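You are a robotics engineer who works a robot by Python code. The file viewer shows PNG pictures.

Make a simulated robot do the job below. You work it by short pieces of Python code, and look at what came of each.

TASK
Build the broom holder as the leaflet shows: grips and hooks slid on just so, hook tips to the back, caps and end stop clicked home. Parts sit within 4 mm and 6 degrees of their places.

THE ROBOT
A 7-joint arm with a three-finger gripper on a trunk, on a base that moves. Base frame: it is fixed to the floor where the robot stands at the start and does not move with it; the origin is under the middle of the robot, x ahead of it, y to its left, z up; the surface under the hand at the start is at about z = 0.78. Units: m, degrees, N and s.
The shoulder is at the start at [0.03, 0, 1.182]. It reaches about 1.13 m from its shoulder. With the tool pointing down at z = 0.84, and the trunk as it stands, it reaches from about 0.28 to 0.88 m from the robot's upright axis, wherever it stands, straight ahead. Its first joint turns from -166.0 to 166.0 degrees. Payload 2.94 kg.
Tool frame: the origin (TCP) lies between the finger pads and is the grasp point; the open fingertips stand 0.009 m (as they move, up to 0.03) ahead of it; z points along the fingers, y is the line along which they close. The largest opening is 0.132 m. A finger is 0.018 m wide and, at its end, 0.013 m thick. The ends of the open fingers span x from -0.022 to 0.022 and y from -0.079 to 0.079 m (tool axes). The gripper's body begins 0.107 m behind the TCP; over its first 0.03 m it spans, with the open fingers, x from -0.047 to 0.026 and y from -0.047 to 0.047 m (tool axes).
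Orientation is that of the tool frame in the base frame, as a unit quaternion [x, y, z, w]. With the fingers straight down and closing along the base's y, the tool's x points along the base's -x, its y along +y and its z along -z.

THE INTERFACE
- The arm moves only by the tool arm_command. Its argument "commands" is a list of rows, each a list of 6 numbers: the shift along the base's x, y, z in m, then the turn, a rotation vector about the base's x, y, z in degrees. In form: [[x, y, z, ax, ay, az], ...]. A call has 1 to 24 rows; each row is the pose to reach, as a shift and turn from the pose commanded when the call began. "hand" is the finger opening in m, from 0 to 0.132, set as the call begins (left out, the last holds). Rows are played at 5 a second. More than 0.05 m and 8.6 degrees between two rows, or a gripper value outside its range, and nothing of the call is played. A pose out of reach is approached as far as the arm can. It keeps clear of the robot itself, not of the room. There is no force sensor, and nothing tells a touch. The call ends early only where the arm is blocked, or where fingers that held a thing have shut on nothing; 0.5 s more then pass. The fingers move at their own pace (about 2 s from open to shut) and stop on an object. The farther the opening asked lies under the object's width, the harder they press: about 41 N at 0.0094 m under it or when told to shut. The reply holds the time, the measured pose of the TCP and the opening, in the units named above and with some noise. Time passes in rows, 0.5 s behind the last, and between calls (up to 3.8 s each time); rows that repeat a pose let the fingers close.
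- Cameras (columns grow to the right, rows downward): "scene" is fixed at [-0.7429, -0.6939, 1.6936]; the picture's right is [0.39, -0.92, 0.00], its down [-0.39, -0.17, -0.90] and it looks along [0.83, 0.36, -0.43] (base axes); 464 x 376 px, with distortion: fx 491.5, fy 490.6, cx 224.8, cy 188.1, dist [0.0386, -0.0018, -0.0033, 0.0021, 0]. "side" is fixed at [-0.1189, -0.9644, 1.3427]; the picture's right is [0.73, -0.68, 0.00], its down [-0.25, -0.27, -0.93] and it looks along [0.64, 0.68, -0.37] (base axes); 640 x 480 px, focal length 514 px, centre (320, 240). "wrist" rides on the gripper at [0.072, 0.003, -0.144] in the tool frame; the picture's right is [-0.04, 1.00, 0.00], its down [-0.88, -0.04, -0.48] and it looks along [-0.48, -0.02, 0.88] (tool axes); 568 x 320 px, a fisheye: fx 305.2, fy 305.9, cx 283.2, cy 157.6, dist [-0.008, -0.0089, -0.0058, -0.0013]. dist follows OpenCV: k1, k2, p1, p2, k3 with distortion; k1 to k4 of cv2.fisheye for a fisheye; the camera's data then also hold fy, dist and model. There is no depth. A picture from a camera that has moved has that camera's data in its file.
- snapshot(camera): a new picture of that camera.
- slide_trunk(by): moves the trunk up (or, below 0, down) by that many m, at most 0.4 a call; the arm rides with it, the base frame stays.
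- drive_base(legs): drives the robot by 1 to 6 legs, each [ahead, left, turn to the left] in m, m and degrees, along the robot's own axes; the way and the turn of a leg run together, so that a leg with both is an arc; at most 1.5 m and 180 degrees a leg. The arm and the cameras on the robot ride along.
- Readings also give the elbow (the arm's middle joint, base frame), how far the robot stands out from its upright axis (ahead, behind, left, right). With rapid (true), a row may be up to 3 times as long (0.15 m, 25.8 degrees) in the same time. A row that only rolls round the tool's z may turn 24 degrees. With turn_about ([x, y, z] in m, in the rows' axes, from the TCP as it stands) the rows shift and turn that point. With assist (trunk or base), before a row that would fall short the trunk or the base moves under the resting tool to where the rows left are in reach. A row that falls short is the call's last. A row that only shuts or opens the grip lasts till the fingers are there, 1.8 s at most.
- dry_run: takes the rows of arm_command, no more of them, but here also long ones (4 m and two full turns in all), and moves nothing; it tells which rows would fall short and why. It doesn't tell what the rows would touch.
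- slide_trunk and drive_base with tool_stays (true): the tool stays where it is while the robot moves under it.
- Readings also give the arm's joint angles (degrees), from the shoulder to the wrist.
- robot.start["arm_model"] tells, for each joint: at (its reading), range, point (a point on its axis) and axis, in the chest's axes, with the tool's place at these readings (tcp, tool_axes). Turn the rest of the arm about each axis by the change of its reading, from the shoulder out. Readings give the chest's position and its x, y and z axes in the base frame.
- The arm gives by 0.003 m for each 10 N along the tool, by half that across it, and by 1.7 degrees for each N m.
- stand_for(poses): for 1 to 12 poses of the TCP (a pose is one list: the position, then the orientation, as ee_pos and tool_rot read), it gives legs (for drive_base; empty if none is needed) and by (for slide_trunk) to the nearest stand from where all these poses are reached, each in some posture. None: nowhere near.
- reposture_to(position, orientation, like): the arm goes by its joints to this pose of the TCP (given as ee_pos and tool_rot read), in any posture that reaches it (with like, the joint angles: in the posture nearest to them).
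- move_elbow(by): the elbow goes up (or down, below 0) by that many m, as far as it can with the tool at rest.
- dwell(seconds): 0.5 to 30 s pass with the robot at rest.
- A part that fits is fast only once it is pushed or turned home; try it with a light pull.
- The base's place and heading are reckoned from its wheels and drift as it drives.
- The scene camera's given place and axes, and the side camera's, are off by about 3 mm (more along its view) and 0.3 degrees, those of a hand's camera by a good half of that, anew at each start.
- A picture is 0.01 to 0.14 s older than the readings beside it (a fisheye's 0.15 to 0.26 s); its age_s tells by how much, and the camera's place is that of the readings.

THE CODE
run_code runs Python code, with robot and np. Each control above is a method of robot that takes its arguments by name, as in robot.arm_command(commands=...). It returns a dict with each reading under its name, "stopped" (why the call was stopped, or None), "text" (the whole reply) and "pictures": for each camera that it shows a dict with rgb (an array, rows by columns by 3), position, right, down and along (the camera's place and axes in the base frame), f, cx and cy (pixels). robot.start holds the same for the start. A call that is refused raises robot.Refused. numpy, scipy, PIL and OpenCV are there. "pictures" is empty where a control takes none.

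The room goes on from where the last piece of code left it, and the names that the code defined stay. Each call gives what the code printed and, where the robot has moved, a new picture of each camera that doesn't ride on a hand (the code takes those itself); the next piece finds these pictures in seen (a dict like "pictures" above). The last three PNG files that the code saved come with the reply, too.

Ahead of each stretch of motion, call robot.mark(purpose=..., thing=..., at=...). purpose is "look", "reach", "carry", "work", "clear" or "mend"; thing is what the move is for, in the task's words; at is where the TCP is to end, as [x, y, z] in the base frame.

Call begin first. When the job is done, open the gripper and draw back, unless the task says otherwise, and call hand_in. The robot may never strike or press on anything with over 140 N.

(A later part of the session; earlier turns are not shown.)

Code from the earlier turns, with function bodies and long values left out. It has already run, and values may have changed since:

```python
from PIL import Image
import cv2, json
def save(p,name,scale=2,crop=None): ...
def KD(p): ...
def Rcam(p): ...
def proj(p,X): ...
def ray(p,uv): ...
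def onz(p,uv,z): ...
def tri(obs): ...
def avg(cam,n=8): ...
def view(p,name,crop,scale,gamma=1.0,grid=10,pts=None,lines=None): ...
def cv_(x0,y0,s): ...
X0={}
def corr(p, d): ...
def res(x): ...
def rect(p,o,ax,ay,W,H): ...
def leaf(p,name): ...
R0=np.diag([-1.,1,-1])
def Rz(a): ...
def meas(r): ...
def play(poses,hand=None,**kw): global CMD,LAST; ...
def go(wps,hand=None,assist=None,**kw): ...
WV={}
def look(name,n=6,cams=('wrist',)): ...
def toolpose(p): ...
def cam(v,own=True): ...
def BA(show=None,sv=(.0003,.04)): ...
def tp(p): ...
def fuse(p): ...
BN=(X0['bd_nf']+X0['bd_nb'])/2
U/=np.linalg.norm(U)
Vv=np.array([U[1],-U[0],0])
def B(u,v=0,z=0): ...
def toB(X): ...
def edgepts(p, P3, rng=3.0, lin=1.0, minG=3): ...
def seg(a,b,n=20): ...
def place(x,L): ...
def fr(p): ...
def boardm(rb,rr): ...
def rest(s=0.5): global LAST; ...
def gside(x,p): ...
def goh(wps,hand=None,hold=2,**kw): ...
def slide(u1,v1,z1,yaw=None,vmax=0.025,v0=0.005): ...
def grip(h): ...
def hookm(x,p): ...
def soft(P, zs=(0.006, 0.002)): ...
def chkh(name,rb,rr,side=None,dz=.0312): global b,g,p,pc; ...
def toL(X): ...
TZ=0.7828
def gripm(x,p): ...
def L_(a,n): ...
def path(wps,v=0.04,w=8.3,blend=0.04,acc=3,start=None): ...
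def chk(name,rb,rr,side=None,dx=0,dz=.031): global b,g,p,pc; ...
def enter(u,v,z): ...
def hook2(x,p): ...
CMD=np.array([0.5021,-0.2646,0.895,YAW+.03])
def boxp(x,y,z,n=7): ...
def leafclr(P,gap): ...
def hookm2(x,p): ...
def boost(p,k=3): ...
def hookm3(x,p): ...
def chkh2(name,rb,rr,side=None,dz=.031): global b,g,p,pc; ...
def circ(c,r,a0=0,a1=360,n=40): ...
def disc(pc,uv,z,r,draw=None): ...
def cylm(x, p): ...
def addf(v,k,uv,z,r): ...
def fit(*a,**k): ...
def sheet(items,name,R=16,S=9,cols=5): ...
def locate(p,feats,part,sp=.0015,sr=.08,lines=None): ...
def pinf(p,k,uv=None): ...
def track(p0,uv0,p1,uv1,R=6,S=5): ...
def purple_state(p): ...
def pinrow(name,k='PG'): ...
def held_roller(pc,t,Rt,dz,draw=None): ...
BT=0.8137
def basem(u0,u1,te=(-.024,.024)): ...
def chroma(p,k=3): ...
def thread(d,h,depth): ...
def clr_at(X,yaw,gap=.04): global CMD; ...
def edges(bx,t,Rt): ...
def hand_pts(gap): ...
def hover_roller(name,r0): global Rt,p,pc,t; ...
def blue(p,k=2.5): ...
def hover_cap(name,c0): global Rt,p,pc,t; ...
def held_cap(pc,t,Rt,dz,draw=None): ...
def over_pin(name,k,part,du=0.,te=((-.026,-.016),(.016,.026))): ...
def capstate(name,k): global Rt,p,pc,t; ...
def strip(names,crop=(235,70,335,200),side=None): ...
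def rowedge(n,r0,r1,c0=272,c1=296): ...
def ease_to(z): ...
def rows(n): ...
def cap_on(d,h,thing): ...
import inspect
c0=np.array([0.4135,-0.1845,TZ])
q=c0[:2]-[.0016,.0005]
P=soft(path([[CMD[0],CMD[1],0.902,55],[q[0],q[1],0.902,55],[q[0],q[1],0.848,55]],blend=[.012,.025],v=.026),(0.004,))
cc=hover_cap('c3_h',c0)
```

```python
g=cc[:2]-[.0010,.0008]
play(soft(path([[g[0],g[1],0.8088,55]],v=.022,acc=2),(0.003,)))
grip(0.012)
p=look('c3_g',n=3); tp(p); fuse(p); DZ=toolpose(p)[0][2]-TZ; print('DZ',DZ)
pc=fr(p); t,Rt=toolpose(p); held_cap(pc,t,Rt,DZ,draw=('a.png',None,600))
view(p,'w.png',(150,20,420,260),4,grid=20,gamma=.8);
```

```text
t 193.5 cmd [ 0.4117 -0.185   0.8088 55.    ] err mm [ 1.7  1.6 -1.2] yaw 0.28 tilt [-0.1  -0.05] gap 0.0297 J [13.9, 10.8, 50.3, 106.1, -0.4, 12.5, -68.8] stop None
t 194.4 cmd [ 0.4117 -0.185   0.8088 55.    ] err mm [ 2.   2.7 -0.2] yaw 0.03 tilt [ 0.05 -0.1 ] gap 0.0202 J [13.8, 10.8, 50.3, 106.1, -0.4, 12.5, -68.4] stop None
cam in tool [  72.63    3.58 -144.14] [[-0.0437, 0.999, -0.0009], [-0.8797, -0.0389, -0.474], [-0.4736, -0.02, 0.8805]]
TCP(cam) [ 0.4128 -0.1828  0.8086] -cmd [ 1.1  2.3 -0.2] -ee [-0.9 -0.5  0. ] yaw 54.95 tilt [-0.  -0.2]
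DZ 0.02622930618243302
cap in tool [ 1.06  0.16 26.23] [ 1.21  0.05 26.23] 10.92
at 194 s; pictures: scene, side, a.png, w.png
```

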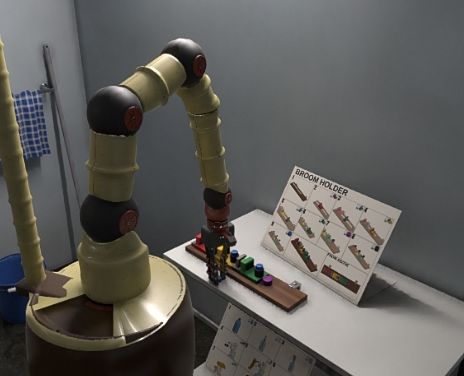

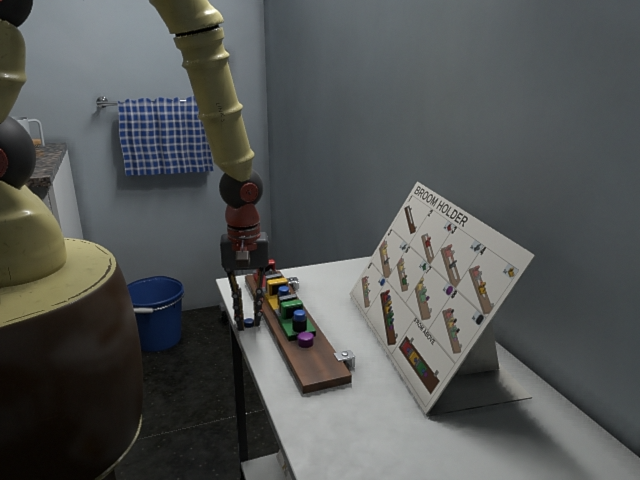

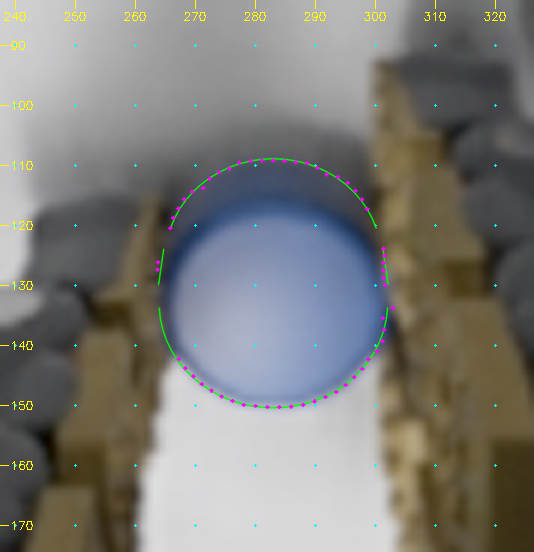

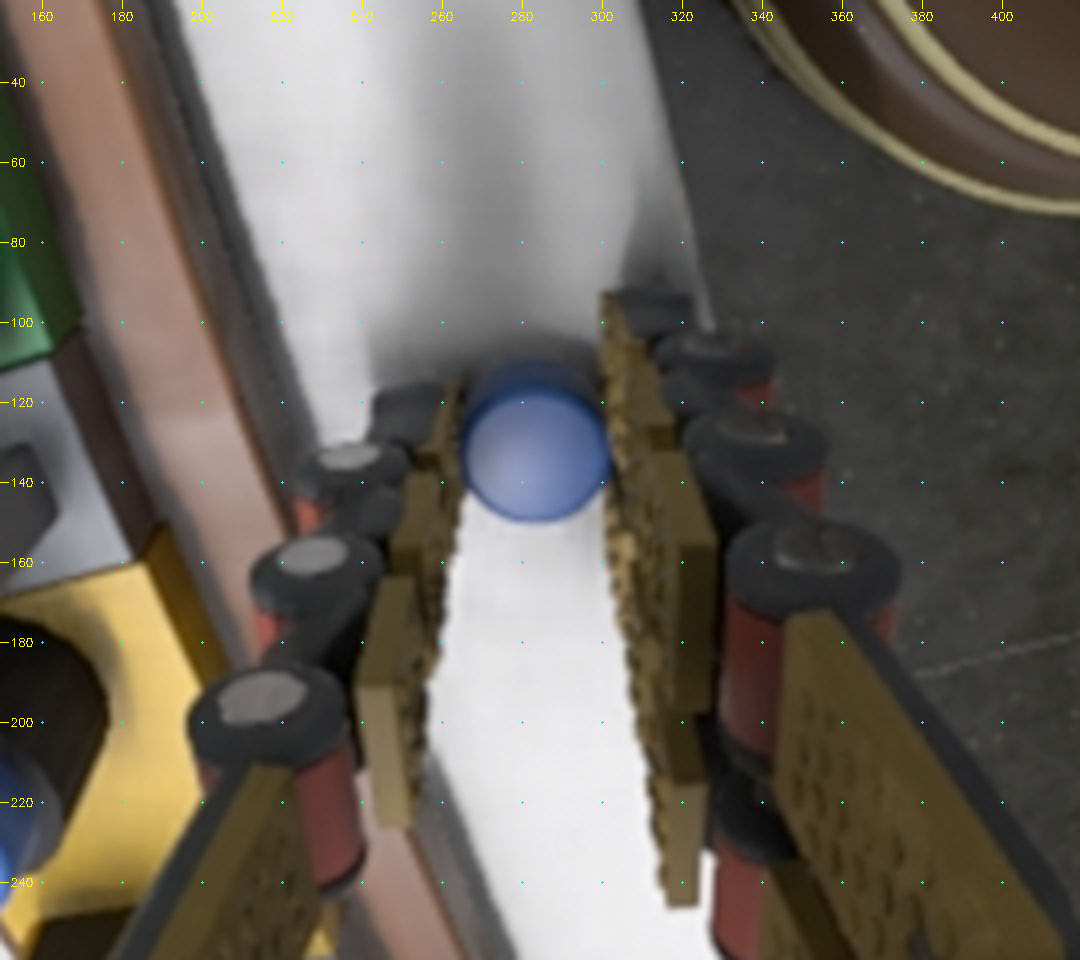

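```python
DZ=0.0265
q=X0['PR']+[-.0015,-.0003,0]; zs=X0['PR'][2]+DZ-.001
robot.mark(purpose='carry',thing='third cap',at=[float(q[0]),float(q[1]),0.866])
P=soft(path([[CMD[0],CMD[1],0.902,55],[q[0],q[1],0.902,55],[q[0],q[1],zs+.005,55]],blend=[.025,.012],v=.034),(0.004,))
print(P.round(4),leafclr(P,.021))
play(P); rest()
p=look('c3_s',cams=('wrist','side')); tp(p); fuse(p); pc=fr(p); t,Rt=toolpose(p)
part=held_cap(pc,t,Rt,DZ,draw=('b.png',None,600)); d=over_pin('c3_s','PR',part); print(d*1000)
```

```text
[[ 0.4117 -0.185   0.8164 55.    ]
 [ 0.4117 -0.185   0.8317 55.    ]
 [ 0.4117 -0.185   0.8546 55.    ]
 [ 0.4117 -0.185   0.8775 55.    ]
 [ 0.42   -0.1797  0.8985 55.    ]
 [ 0.4461 -0.1631  0.902  55.    ]
 [ 0.4731 -0.1459  0.902  55.    ]
 [ 0.5001 -0.1286  0.902  55.    ]
 [ 0.5263 -0.112   0.8994 55.    ]
 [ 0.5292 -0.1101  0.8811 55.    ]
 [ 0.5292 -0.1101  0.8771 55.    ]] [208. 208. 210. 214. 219. 209. 195. 183. 172. 163. 161.]
t 197.6 cmd [ 0.5292 -0.1101  0.8771 55.    ] err mm [0.8 0.8 0.9] yaw 0.03 tilt [ 0.05 -0.1 ] gap 0.0202 J [2.4, 14.2, 40.8, 96.5, -0.3, 28.2, -57.2] stop None
rest t 198.1 err mm [0.9 0.7 1. ] yaw 0.03 tilt [-0.05 -0.15] gap 0.0202 J [2.4, 14.2, 40.8, 96.5, -0.3, 28.2, -57.2]
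cam in tool [  72.68    2.03 -144.01] [[-0.0433, 0.9991, 0.0014], [-0.8788, -0.0374, -0.4757], [-0.4752, -0.0218, 0.8796]]
TCP(cam) [ 0.5308 -0.1108  0.8781] -cmd [ 1.6 -0.7  1.1] -ee [ 0.7 -1.4  0. ] yaw 54.98 tilt [ 0.07 -0.24]
cap in tool [ 1.18  0.28 26.5 ] [ 1.13  0.08 26.5 ] 11.02
width 54.69 chroma shift [0.37] pin by edges - map (u,v) [ 0.18 -0.67] part-pin u,v,z [-1.41  0.    4.94]
roller - pin [0.37 0.39]
[ 0.54725672  1.30157564 -0.        ]
at 198 s; pictures: scene, side, b.png, a.png
```

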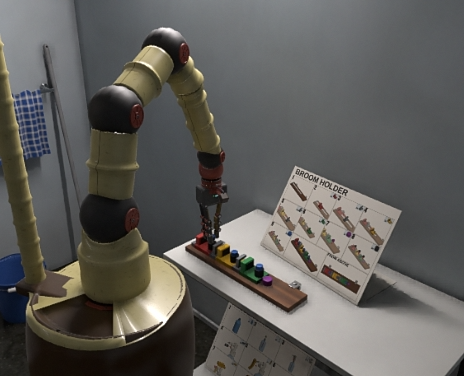

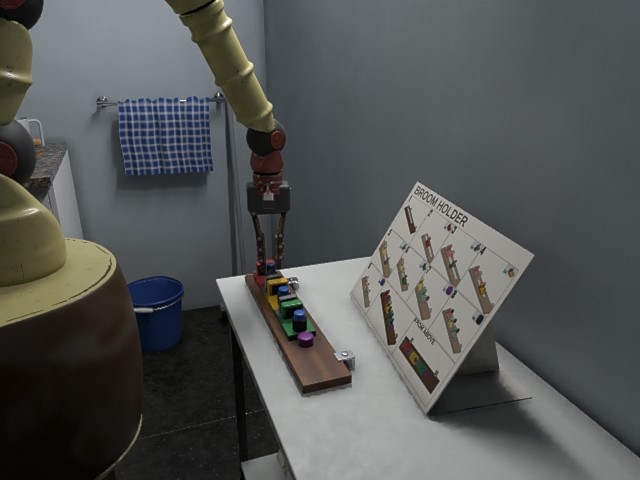

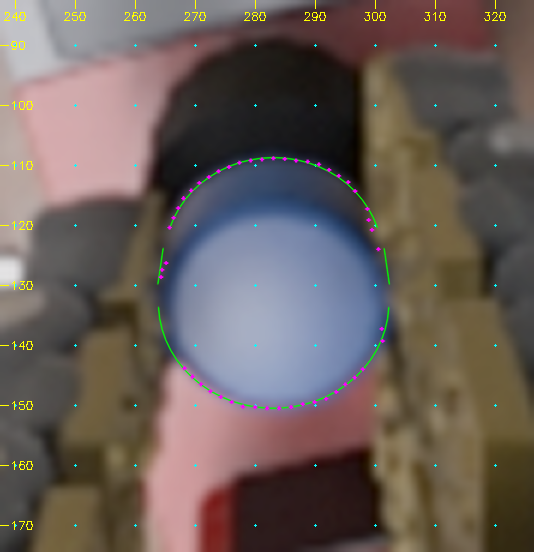

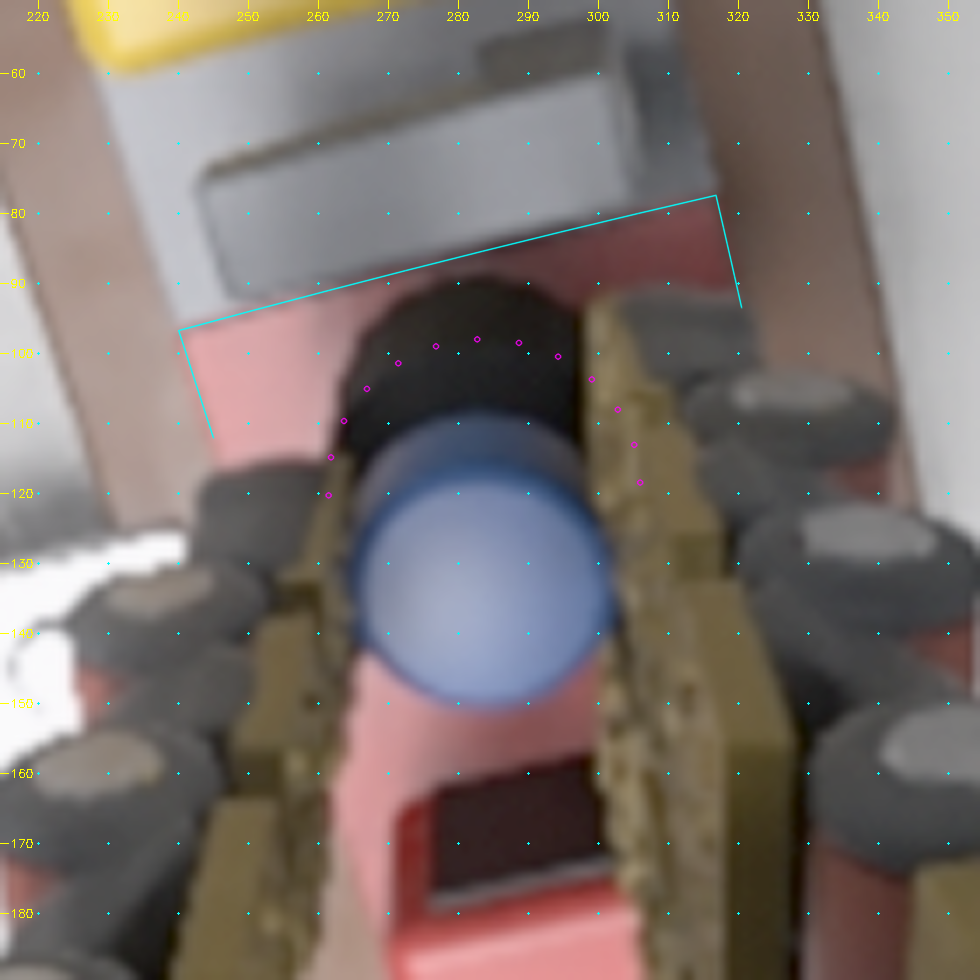

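```python
for n in ['c2_s','c3_s']:
    print(n,WV[n]['cmd'],WV[n]['ee'],[rowedge(n,*r) for r in [(152,174,280,286),(174,196,280,286),(152,174,290,296),(174,196,290,296),(84,100,250,256),(76,92,305,312)]])
strip(['c2_s','c3_s'])
d3=d.copy()
pp=WV['c2_s']; t2,R2=toolpose(pp); part2=held_cap(fr(pp),t2,R2,.02694); print(over_pin('c2_s','PY',part2)*1000)
strip(['c2_s','c3_s'])
```

```text
c2_s [ 0.4877548  -0.20800506  0.87754052 55.        ] [ 0.4893 -0.2072  0.877 ] [160.06, 183.71, 157.84, 181.7, 93.07, 80.04]
c3_s [ 0.52920068 -0.11008757  0.87705494 55.        ] [ 0.5301 -0.1094  0.8781] [160.27, 183.62, 157.97, 181.51, 94.24, 79.19]
cap in tool [ 0.88  0.63 26.94] [ 0.84  0.22 26.94] 10.9
width 56.12 chroma shift [-0.28] pin by edges - map (u,v) [-0.78  0.01] part-pin u,v,z [-0.69  0.06  3.92]
roller - pin [0.1  0.12]
[ 0.2151169   0.65499341 -0.        ]
at 198 s; pictures: a.png
```

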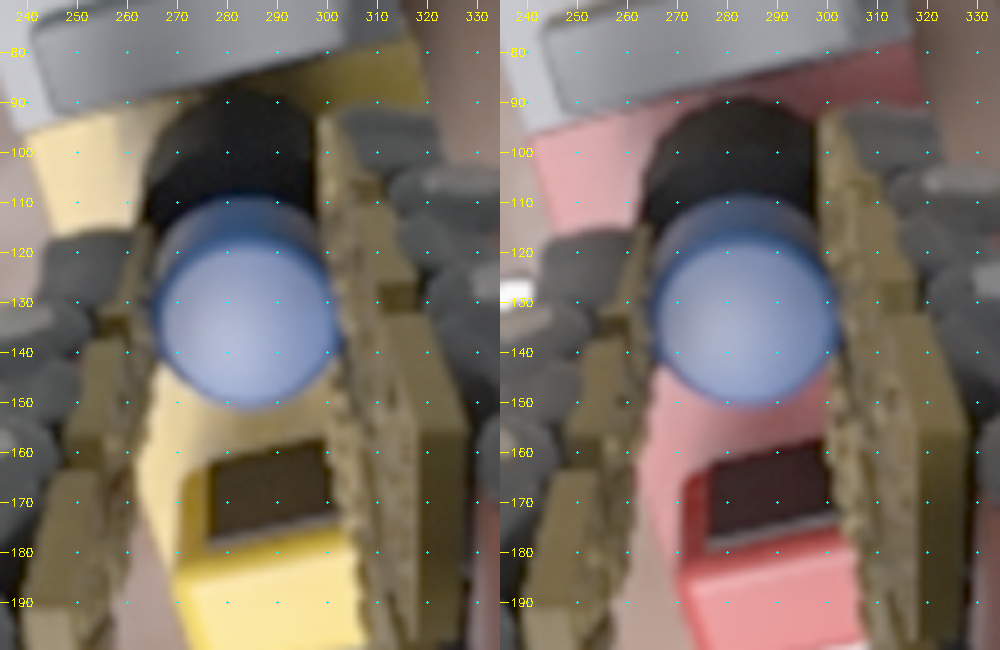

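```python
ok=cap_on(d3*.95,0.0049,'third cap'); print(ok)
capstate('c3_p','PR'); strip(['c2_p','c3_s','c3_p'])
RR=[(152,174,280,286),(174,198,280,286),(152,174,290,296),(174,196,290,296),(84,101,250,256),(76,92,305,312)]
for n in ['c2_p','c3_p']:
    print(n,WV[n]['cmd'],WV[n]['ee'],[rowedge(n,*r) for r in RR])
```

```text
t 199.2 cmd [ 0.5297 -0.1089  0.8657 55.    ] err mm [0.6 1.5 1.8] yaw 0.03 tilt [-0.05 -0.15] gap 0.0202 J [2.2, 15.4, 41.3, 95.9, -0.3, 27.1, -56.9] stop None
t 200.2 cmd [ 0.5297 -0.1089  0.8536 55.    ] err mm [ 0.4 -0.4 12.4] yaw -0.08 tilt [-0.1  -0.31] gap 0.0202 J [2.2, 16.3, 41.2, 95.1, -0.4, 27.5, -56.8] stop None
rest t 200.7 err mm [ 0.5 -0.4 12.2] yaw 0.03 tilt [-0.25 -0.26] gap 0.0202 J [2.2, 16.5, 41.1, 94.9, -0.5, 27.8, -56.7]
True
cam in tool [  72.08    1.6  -142.55] [[-0.0426, 0.9991, -0.0005], [-0.8785, -0.0377, -0.4762], [-0.4758, -0.0198, 0.8793]]
TCP(cam) [ 0.5314 -0.1102  0.8644] -cmd [ 1.7 -1.3 10.8] -ee [ 1.2 -0.9 -1.4] yaw 55.02 tilt [-0.2  -0.25]
>> c3_p cap bottom below pin top 8.0
cap in tool [ 1.08  0.27 26.51] [ 0.89  0.15 26.5 ] 11.05
c2_p [ 0.48796998 -0.20735295  0.85504052 55.        ] [ 0.49   -0.2064  0.8664] [167.89, 193.52, 165.55, 191.41, 97.81, 81.77]
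c3_p [ 0.52972058 -0.10885107  0.85355494 55.        ] [ 0.5302 -0.1093  0.8658] [168.05, 193.53, 165.67, 191.49, 98.01, 82.2]
at 201 s; pictures: scene, side, a.png
```

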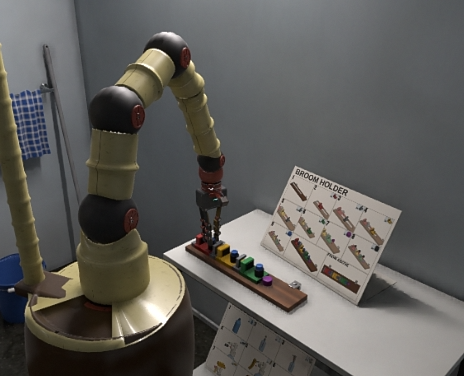

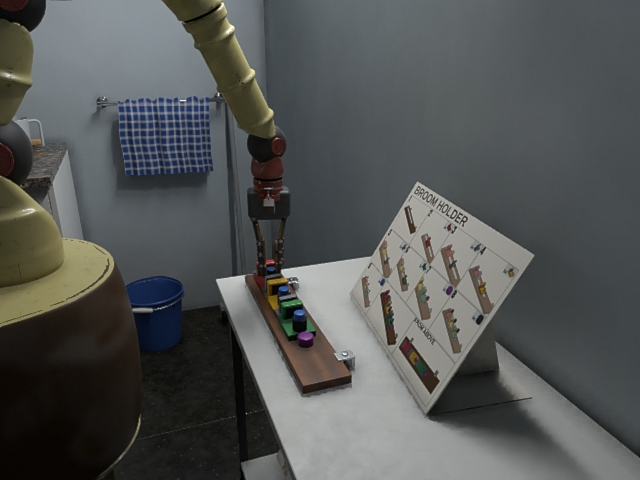

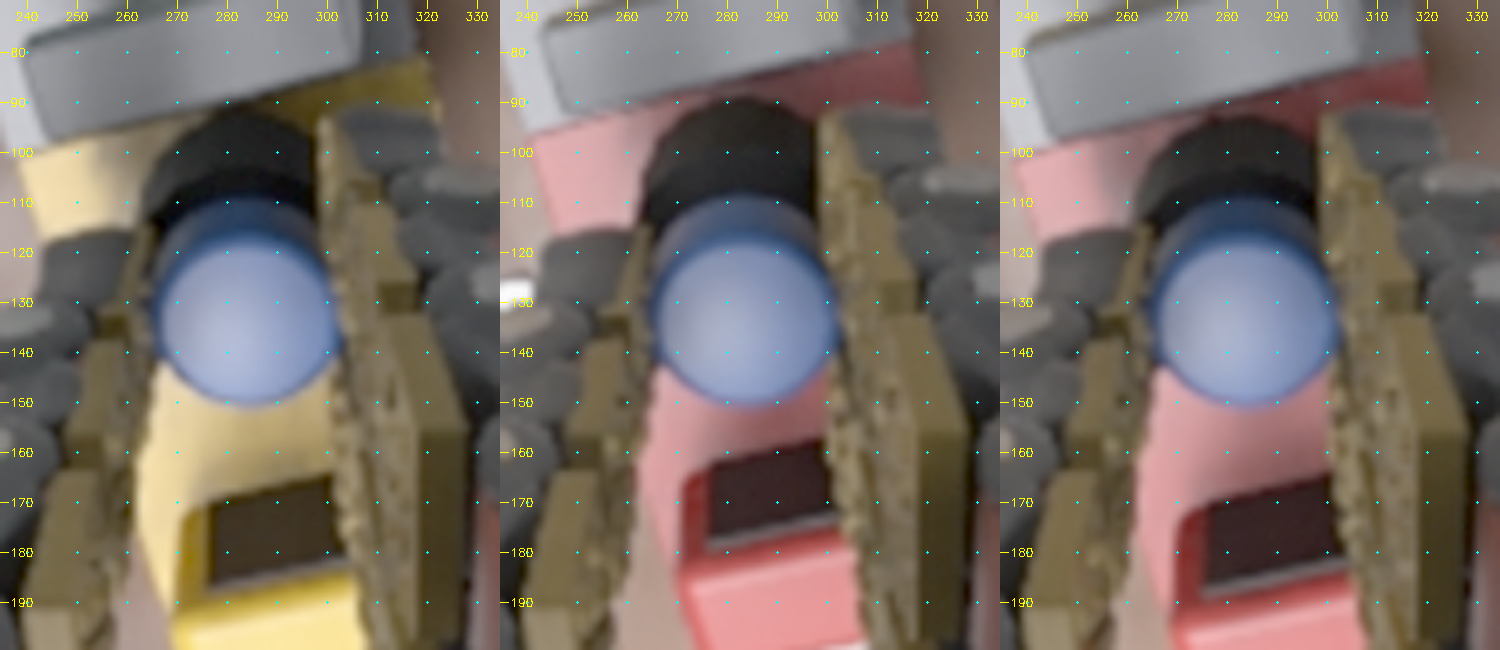

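```python
ease_to(0.8667); capstate('c3_p2','PR'); strip(['c3_p','c3_p2'])
for n in ['c2_p','c2_p3','c3_p','c3_p2']:
    print(n,WV[n]['cmd'],WV[n]['ee'],[rowedge(n,*r) for r in RR])
```

```text
t 201.8 cmd [ 0.5297 -0.1089  0.8667 55.    ] err mm [ 2.5 -0.   0.4] yaw 0.03 tilt [-0.1  -0.31] gap 0.0202 J [2.2, 15.6, 41.3, 95.7, -0.7, 27.3, -56.6] stop None
rest t 202.3 err mm [ 2.3 -0.1  0.5] yaw 0.03 tilt [-0.1  -0.31] gap 0.0202 J [2.2, 15.5, 41.3, 95.8, -0.4, 27.1, -56.9]
cam in tool [  71.62    1.94 -143.92] [[-0.0435, 0.9991, 0.0003], [-0.8777, -0.0381, -0.4776], [-0.4771, -0.021, 0.8786]]
TCP(cam) [ 0.5335 -0.1092  0.8673] -cmd [ 3.8 -0.4  0.6] -ee [ 1.5 -0.2  0.1] yaw 54.96 tilt [ 0.04 -0.26]
>> c3_p2 cap bottom below pin top 5.8
cap in tool [ 1.04  0.3  26.51] [ 0.89  0.16 26.51] 11.05
c2_p [ 0.48796998 -0.20735295  0.85504052 55.        ] [ 0.49   -0.2064  0.8664] [167.89, 193.52, 165.55, 191.41, 97.81, 81.77]
c2_p3 [ 0.48796998 -0.20735295  0.8676     55.        ] [ 0.4898 -0.2064  0.8674] [167.63, 192.91, 165.24, 190.84, 97.31, 82.0]
c3_p [ 0.52972058 -0.10885107  0.85355494 55.        ] [ 0.5302 -0.1093  0.8658] [168.05, 193.53, 165.67, 191.49, 98.01, 82.2]
c3_p2 [ 0.52972058 -0.10885107  0.8667     55.        ] [ 0.532  -0.109   0.8672] [167.89, 193.51, 165.29, 191.49, 97.83, 81.65]
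at 202 s; pictures: scene, side, a.png
```

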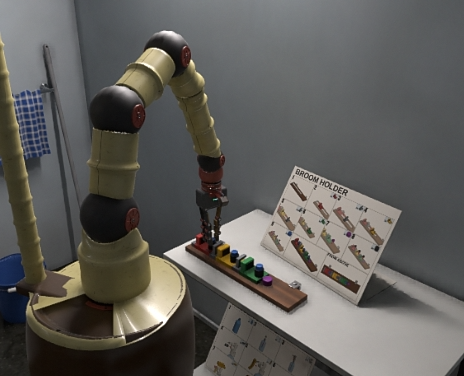

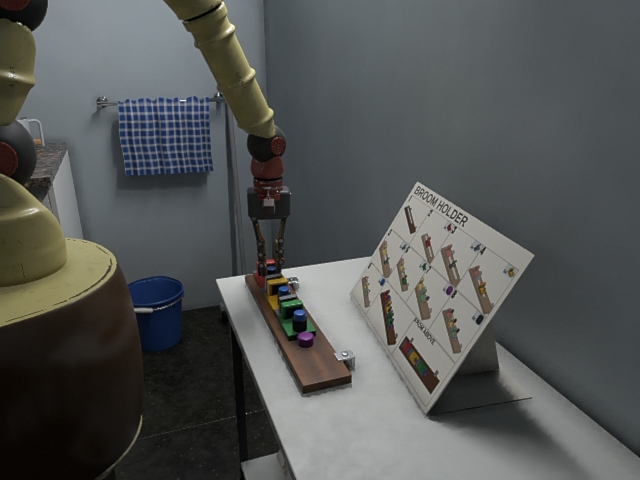

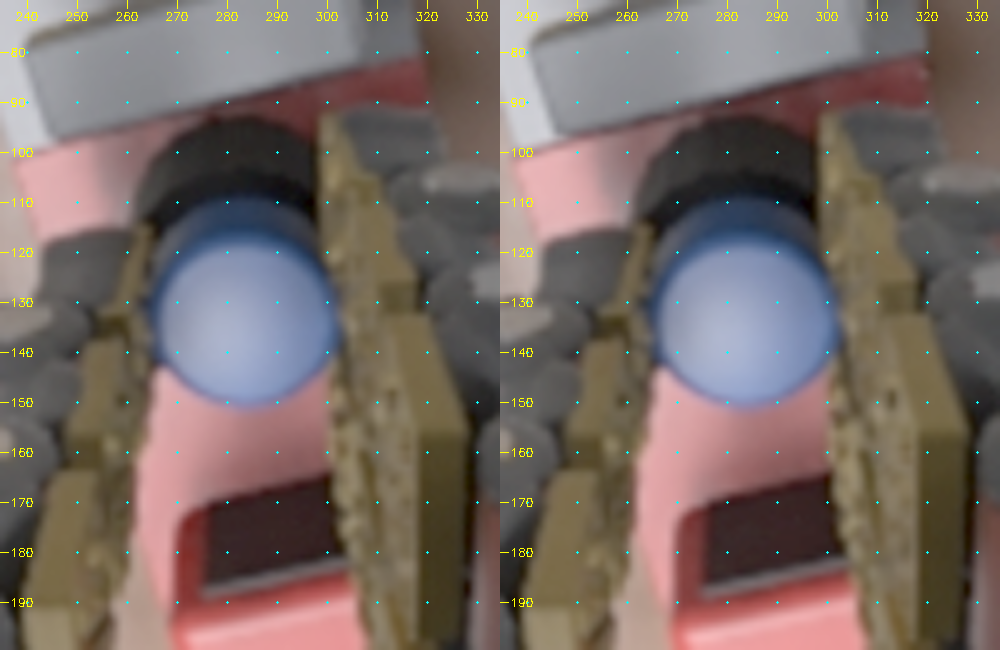

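```python
def shift(a,b,box):
    x0,y0,x1,y1=box
    A=WV[a]['rgbf'].mean(2).astype(np.float32); Bm=WV[b]['rgbf'].mean(2).astype(np.float32)
    M=np.array([[1,0,x0],[0,1,y0]],np.float32)
    _,M=cv2.findTransformECC(A[y0:y1,x0:x1].copy(),Bm,M,cv2.MOTION_TRANSLATION,(3,100,1e-6),None,3)
    return (M[:,2]-[x0,y0]).round(2)
view(WV['c3_p2'],'w.png',(0,0,568,320),2.5,grid=20,gamma=.8)
for a,b in [('c3_p','c3_p2'),('c2_p','c2_p2'),('c2_p2','c2_p3')]:
    print(a,b,{k:shift(a,b,bx).tolist() for k,bx in dict(ownjaw=(268,162,298,215),cap=(268,112,300,152),hook=(236,66,312,86),nextjaw=(215,20,300,64)).items()})
print('clamp',shift('c3_p','c3_p2',(190,120,222,160)))
```

```text
c3_p c3_p2 {'ownjaw': [0.17, -0.32], 'cap': [0.04, 0.03], 'hook': [1.02, -0.82], 'nextjaw': [1.22, -0.59]}
c2_p c2_p2 {'ownjaw': [-0.12, -0.28], 'cap': [0.05, 0.02], 'hook': [-0.6, -0.2], 'nextjaw': [-0.38, -0.25]}
c2_p2 c2_p3 {'ownjaw': [0.12, 0.06], 'cap': [0.07, 0.02], 'hook': [0.02, 0.03], 'nextjaw': [-0.02, 0.21]}
clamp [ 1.02 -0.71]
at 202 s; pictures: w.png
```

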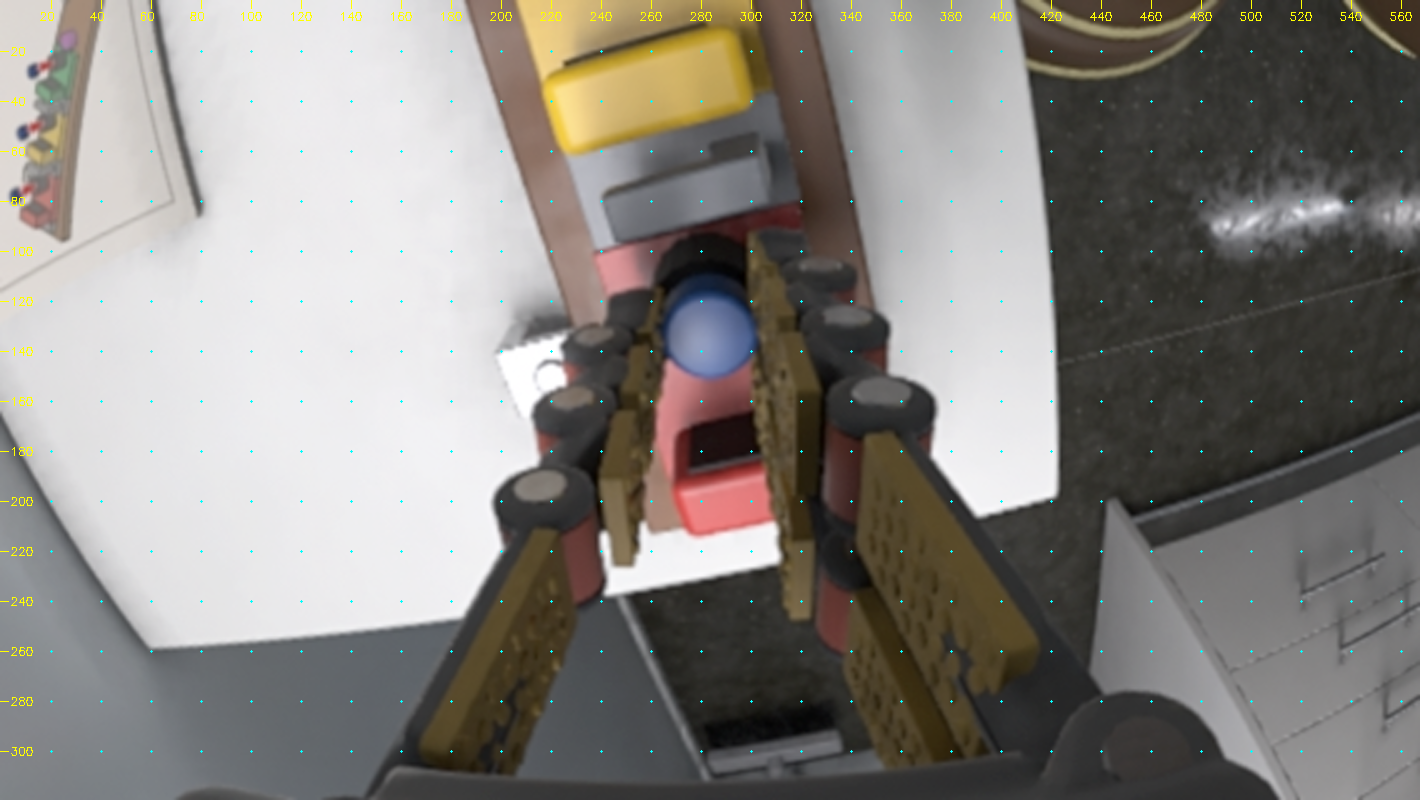

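```python
play([[CMD[0],CMD[1],0.8672,55],[CMD[0],CMD[1],0.8676,55]]); rest(); capstate('c3_p3','PR'); strip(['c3_p','c3_p2','c3_p3'])
for a,b in [('c3_p2','c3_p3')]:
    print(a,b,{k:shift(a,b,bx).tolist() for k,bx in dict(ownjaw=(268,162,298,215),cap=(268,112,300,152),hook=(236,66,312,86),nextjaw=(215,20,300,64),clamp=(190,120,222,160)).items()})
for n in ['c3_p','c3_p2','c3_p3']:
    print(n,WV[n]['cmd'],WV[n]['ee'],[rowedge(n,*r) for r in RR])
```

```text
t 202.8 cmd [ 0.5297 -0.1089  0.8676 55.    ] err mm [ 2.2 -0.  -0.4] yaw 0.03 tilt [ 0.06 -0.36] gap 0.0202 J [2.2, 15.4, 41.4, 95.9, -0.6, 27.0, -56.7] stop None
rest t 203.3 err mm [ 2.1 -0.  -0.4] yaw 0.03 tilt [ 0.16 -0.3 ] gap 0.0202 J [2.2, 15.3, 41.4, 96.0, -0.6, 26.9, -56.6]
cam in tool [  71.25    1.78 -144.11] [[-0.0434, 0.9991, -0.0012], [-0.8789, -0.0388, -0.4754], [-0.475, -0.0196, 0.8798]]
TCP(cam) [ 0.5332 -0.1091  0.8673] -cmd [ 3.5 -0.2 -0.3] -ee [ 1.4 -0.2  0.1] yaw 54.97 tilt [ 0.14 -0.32]
>> c3_p3 cap bottom below pin top 5.8
cap in tool [ 1.06  0.29 26.51] [ 0.9   0.12 26.51] 11.05
c3_p2 c3_p3 {'ownjaw': [0.05, -0.04], 'cap': [0.05, 0.05], 'hook': [-0.04, -0.06], 'nextjaw': [-0.2, 0.09], 'clamp': [-0.11, -0.05]}
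c3_p [ 0.52972058 -0.10885107  0.85355494 55.        ] [ 0.5302 -0.1093  0.8658] [168.05, 193.53, 165.67, 191.49, 98.01, 82.2]
c3_p2 [ 0.52972058 -0.10885107  0.8667     55.        ] [ 0.532  -0.109   0.8672] [167.89, 193.51, 165.29, 191.49, 97.83, 81.65]
c3_p3 [ 0.52972058 -0.10885107  0.8676     55.        ] [ 0.5318 -0.1089  0.8672] [167.9, 193.52, 165.28, 191.48, 97.82, 81.6]
at 203 s; pictures: scene, side, a.png
```

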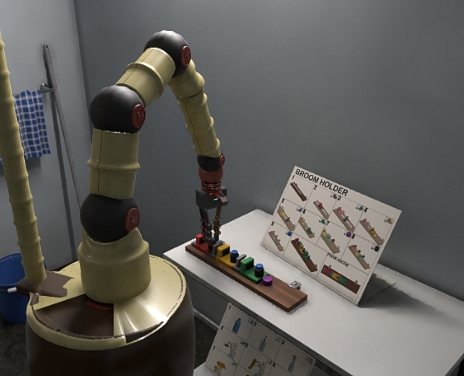

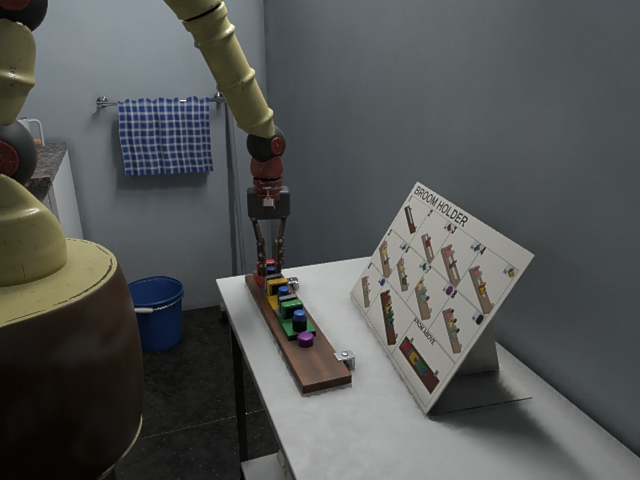

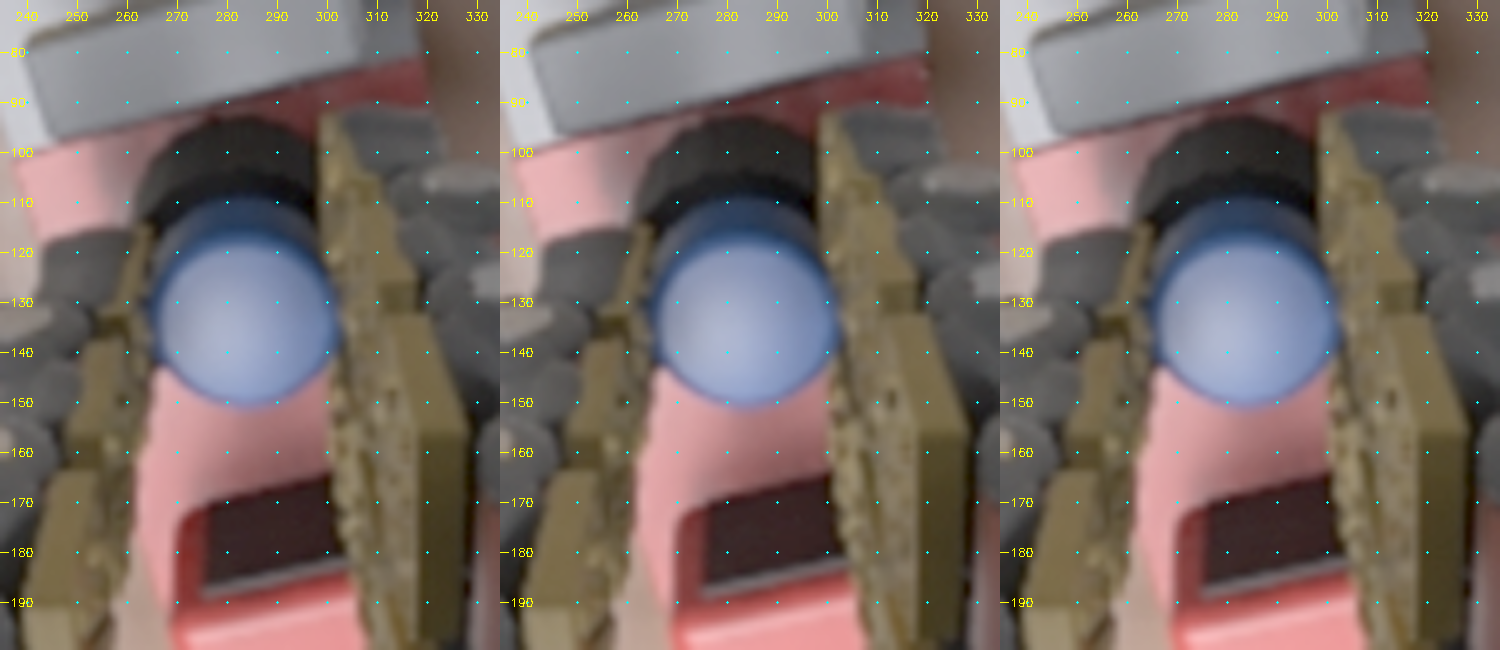

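```python
E=[0.42,-0.18,0.965,5.]
robot.mark(purpose='clear',thing='finished broom holder',at=E[:3])
grip(0.032)
P=path([[CMD[0],CMD[1],0.925,55],E],blend=[.02],v=.03,w=7.5)
print(P.round(3),leafclr(P,.09))
play(P,hand=0.09); rest()
p=look('fin',n=8,cams=('wrist','side','scene')); tp(p); fuse(p)
view(p,'w.png',(110,20,470,260),4,grid=20,gamma=.7)
view(WV['fin_side'],'b.png',(230,240,370,400),7,grid=20,gamma=.6)
view(WV['fin_scene'],'a.png',(175,220,320,320),8,grid=20,gamma=.6);
```

```text
t 204.3 cmd [ 0.5297 -0.1089  0.8676 55.    ] err mm [2.1 0.7 0.2] yaw 0.03 tilt [ 0.06 -0.36] gap 0.0319 J [2.1, 15.3, 41.2, 95.9, -0.6, 27.4, -56.6] stop None
[[ 0.53  -0.109  0.875 55.   ]
 [ 0.53  -0.109  0.889 55.   ]
 [ 0.529 -0.109  0.91  54.851]
 [ 0.519 -0.116  0.928 49.96 ]
 [ 0.502 -0.127  0.935 42.467]
 [ 0.486 -0.137  0.941 34.973]
 [ 0.469 -0.148  0.947 27.48 ]
 [ 0.453 -0.159  0.953 19.987]
 [ 0.436 -0.169  0.959 12.493]
 [ 0.425 -0.176  0.963  7.498]
 [ 0.42  -0.18   0.965  5.   ]] [128. 132. 140. 151. 162. 173. 186. 200. 215. 229. 237.]
t 207.0 cmd [ 0.42  -0.18   0.965  5.   ] err mm [2.  1.5 1.8] yaw 0.16 tilt [ 0.23 -0.1 ] gap 0.0896 J [13.1, -4.7, 39.5, 113.2, 0.0, 31.5, -18.2] stop None
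rest t 207.5 err mm [0.5 1.3 0.9] yaw 0.27 tilt [0.11 0.01] gap 0.0896 J [13.1, -4.8, 39.5, 113.4, -0.1, 31.5, -18.2]
cam in tool [  71.14    4.07 -143.84] [[-0.0451, 0.999, 0.0013], [-0.8782, -0.039, -0.4767], [-0.4762, -0.0226, 0.8791]]
TCP(cam) [ 0.4215 -0.1781  0.9658] -cmd [1.5 1.9 0.8] -ee [ 1.   0.6 -0.1] yaw 5.12 tilt [ 0.19 -0.13]
at 207 s; pictures: scene, side, w.png, b.png, a.png
```

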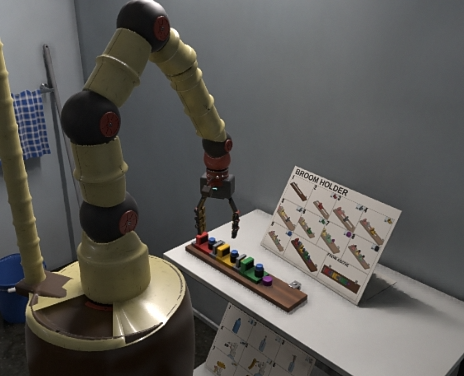

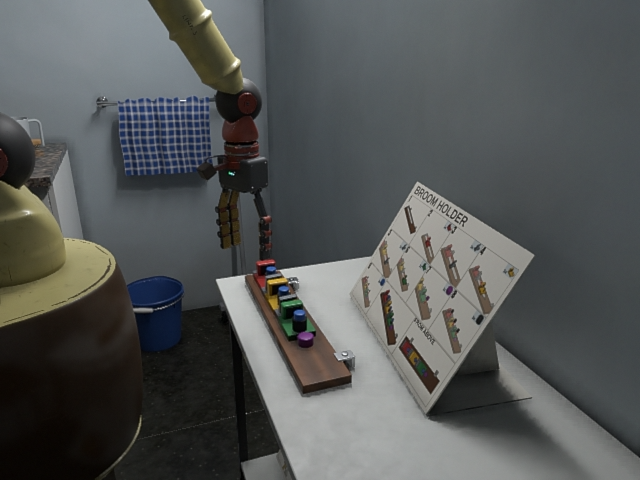

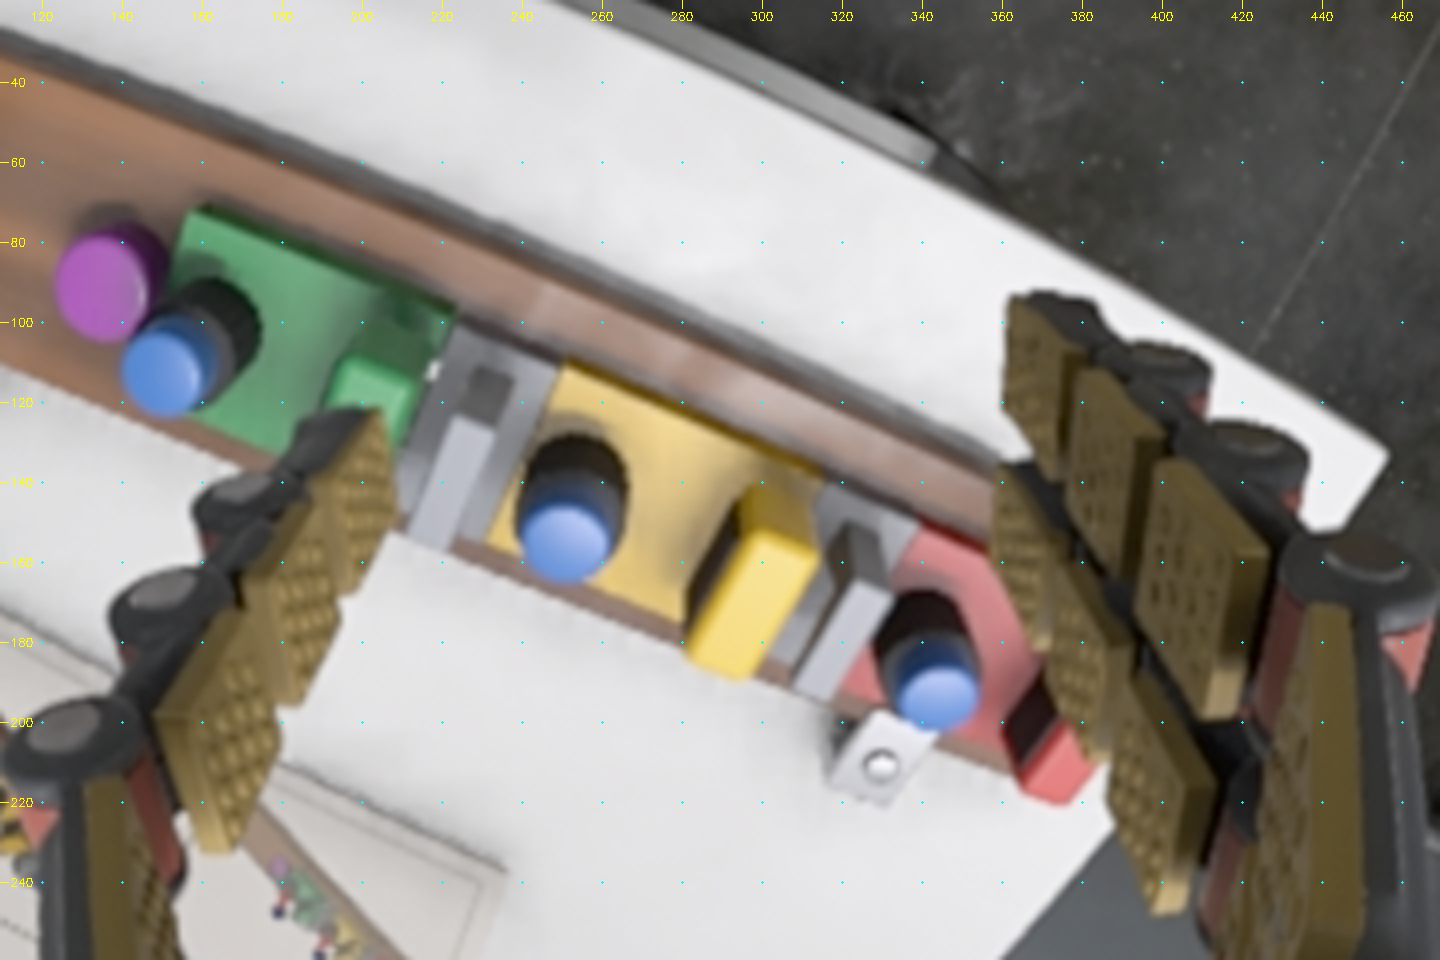

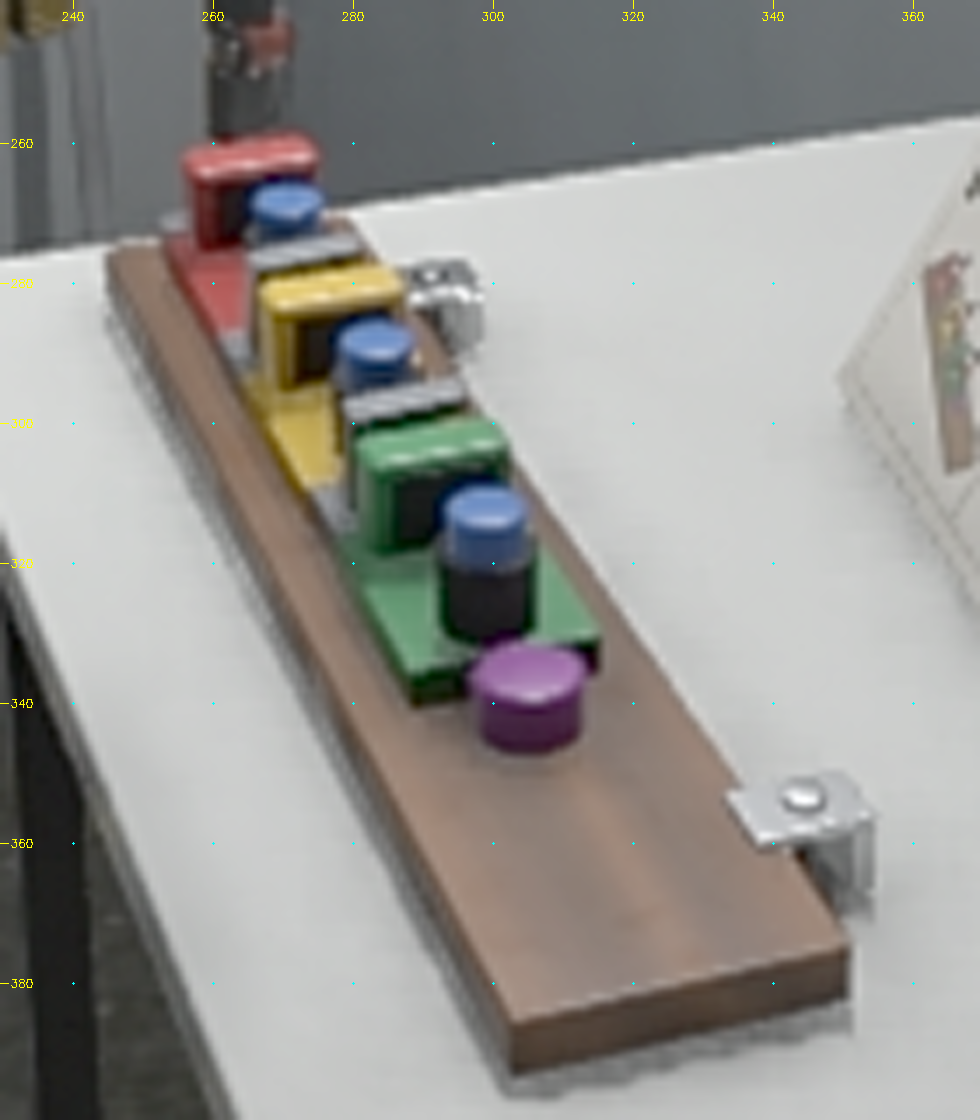

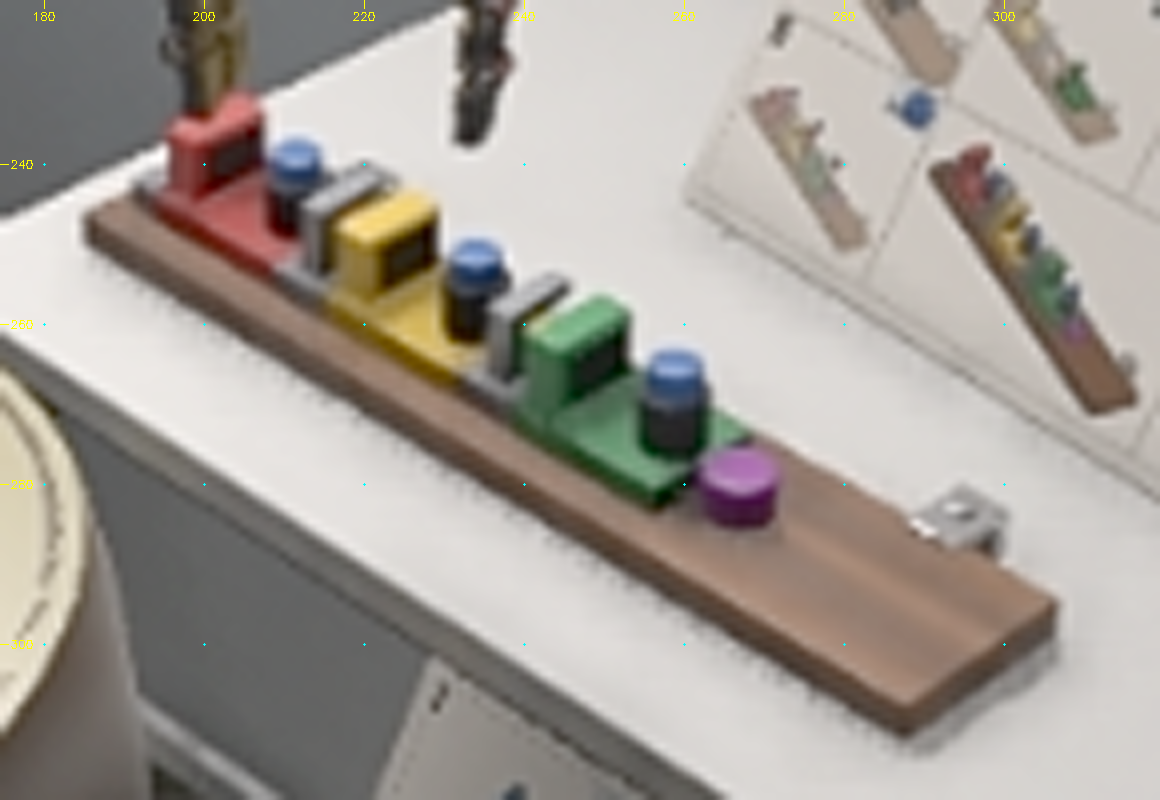

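```python
p=WV['fin']; pc=fr(p)
zc=X0['PR'][2]-.0078
res={}
for k in ['PG','PY','PR']:
    a=fit([blue(pc)],cylm,[*X0[k][:2],zc,.0109,.011],free=[0,1],rngs=(4,3,2))
    x=fit([boost(pc,1.3)],cylm,a,free=[0,1],rngs=(1.5,1.2))
    res[k]=x
    print(k,'blue',(toB(a[:3])[0,:2]*1000).round(1),'edge',(toB(x[:3])[0,:2]*1000).round(1),'map',(toB(X0[k])[0,:2]*1000).round(1))
# ortho view at the level of the sliders' tops
def ortho(pc,z,u0=.08,u1=.45,v0=-.05,v1=.05,s=4000):
    uu,vv=np.meshgrid(np.arange(u0,u1,1/s),np.arange(v1,v0,-1/s))
    X=BN+uu.reshape(-1,1)*U+vv.reshape(-1,1)*Vv; X[:,2]=z
    q=np.array(proj(pc,X)).astype(np.float32)
    im=cv2.remap(pc['rgb'],q[:,0].reshape(uu.shape),q[:,1].reshape(uu.shape),cv2.INTER_CUBIC)
    im=((im/255.)**.7*255).astype(np.uint8)
    for u in np.arange(np.ceil(u0*100)/100,u1,.01):
        c=int((u-u0)*s); cv2.line(im,(c,0),(c,12),(255,255,0),1); cv2.putText(im,str(int(round(u*1000))),(c-12,26),0,.38,(255,255,0),1)
    return im
Image.fromarray(ortho(pc,BT)).save('a.png')
Image.fromarray(ortho(pc,BT,.095,.26,s=9000)).save('b.png')
print('stop face',toB(X0['stop_a']),toB(X0['stop_b']),'stud',toB(X0['stud']))
```

```text
PG blue [151.4   0.4] edge [151.6   0.4] map [152.4   0.9]
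PY blue [258.2   0.2] edge [258.4   0.2] map [257.8  -0.1]
PR blue [364.1   0.7] edge [364.4   0.3] map [363.5   0.4]
stop face [[ 0.42352393 -0.02725165  0.01639584]] [[0.4250771  0.02814116 0.01638281]] stud [[0.11797533 0.00038417 0.00814992]]
at 207 s; pictures: a.png, b.png
```

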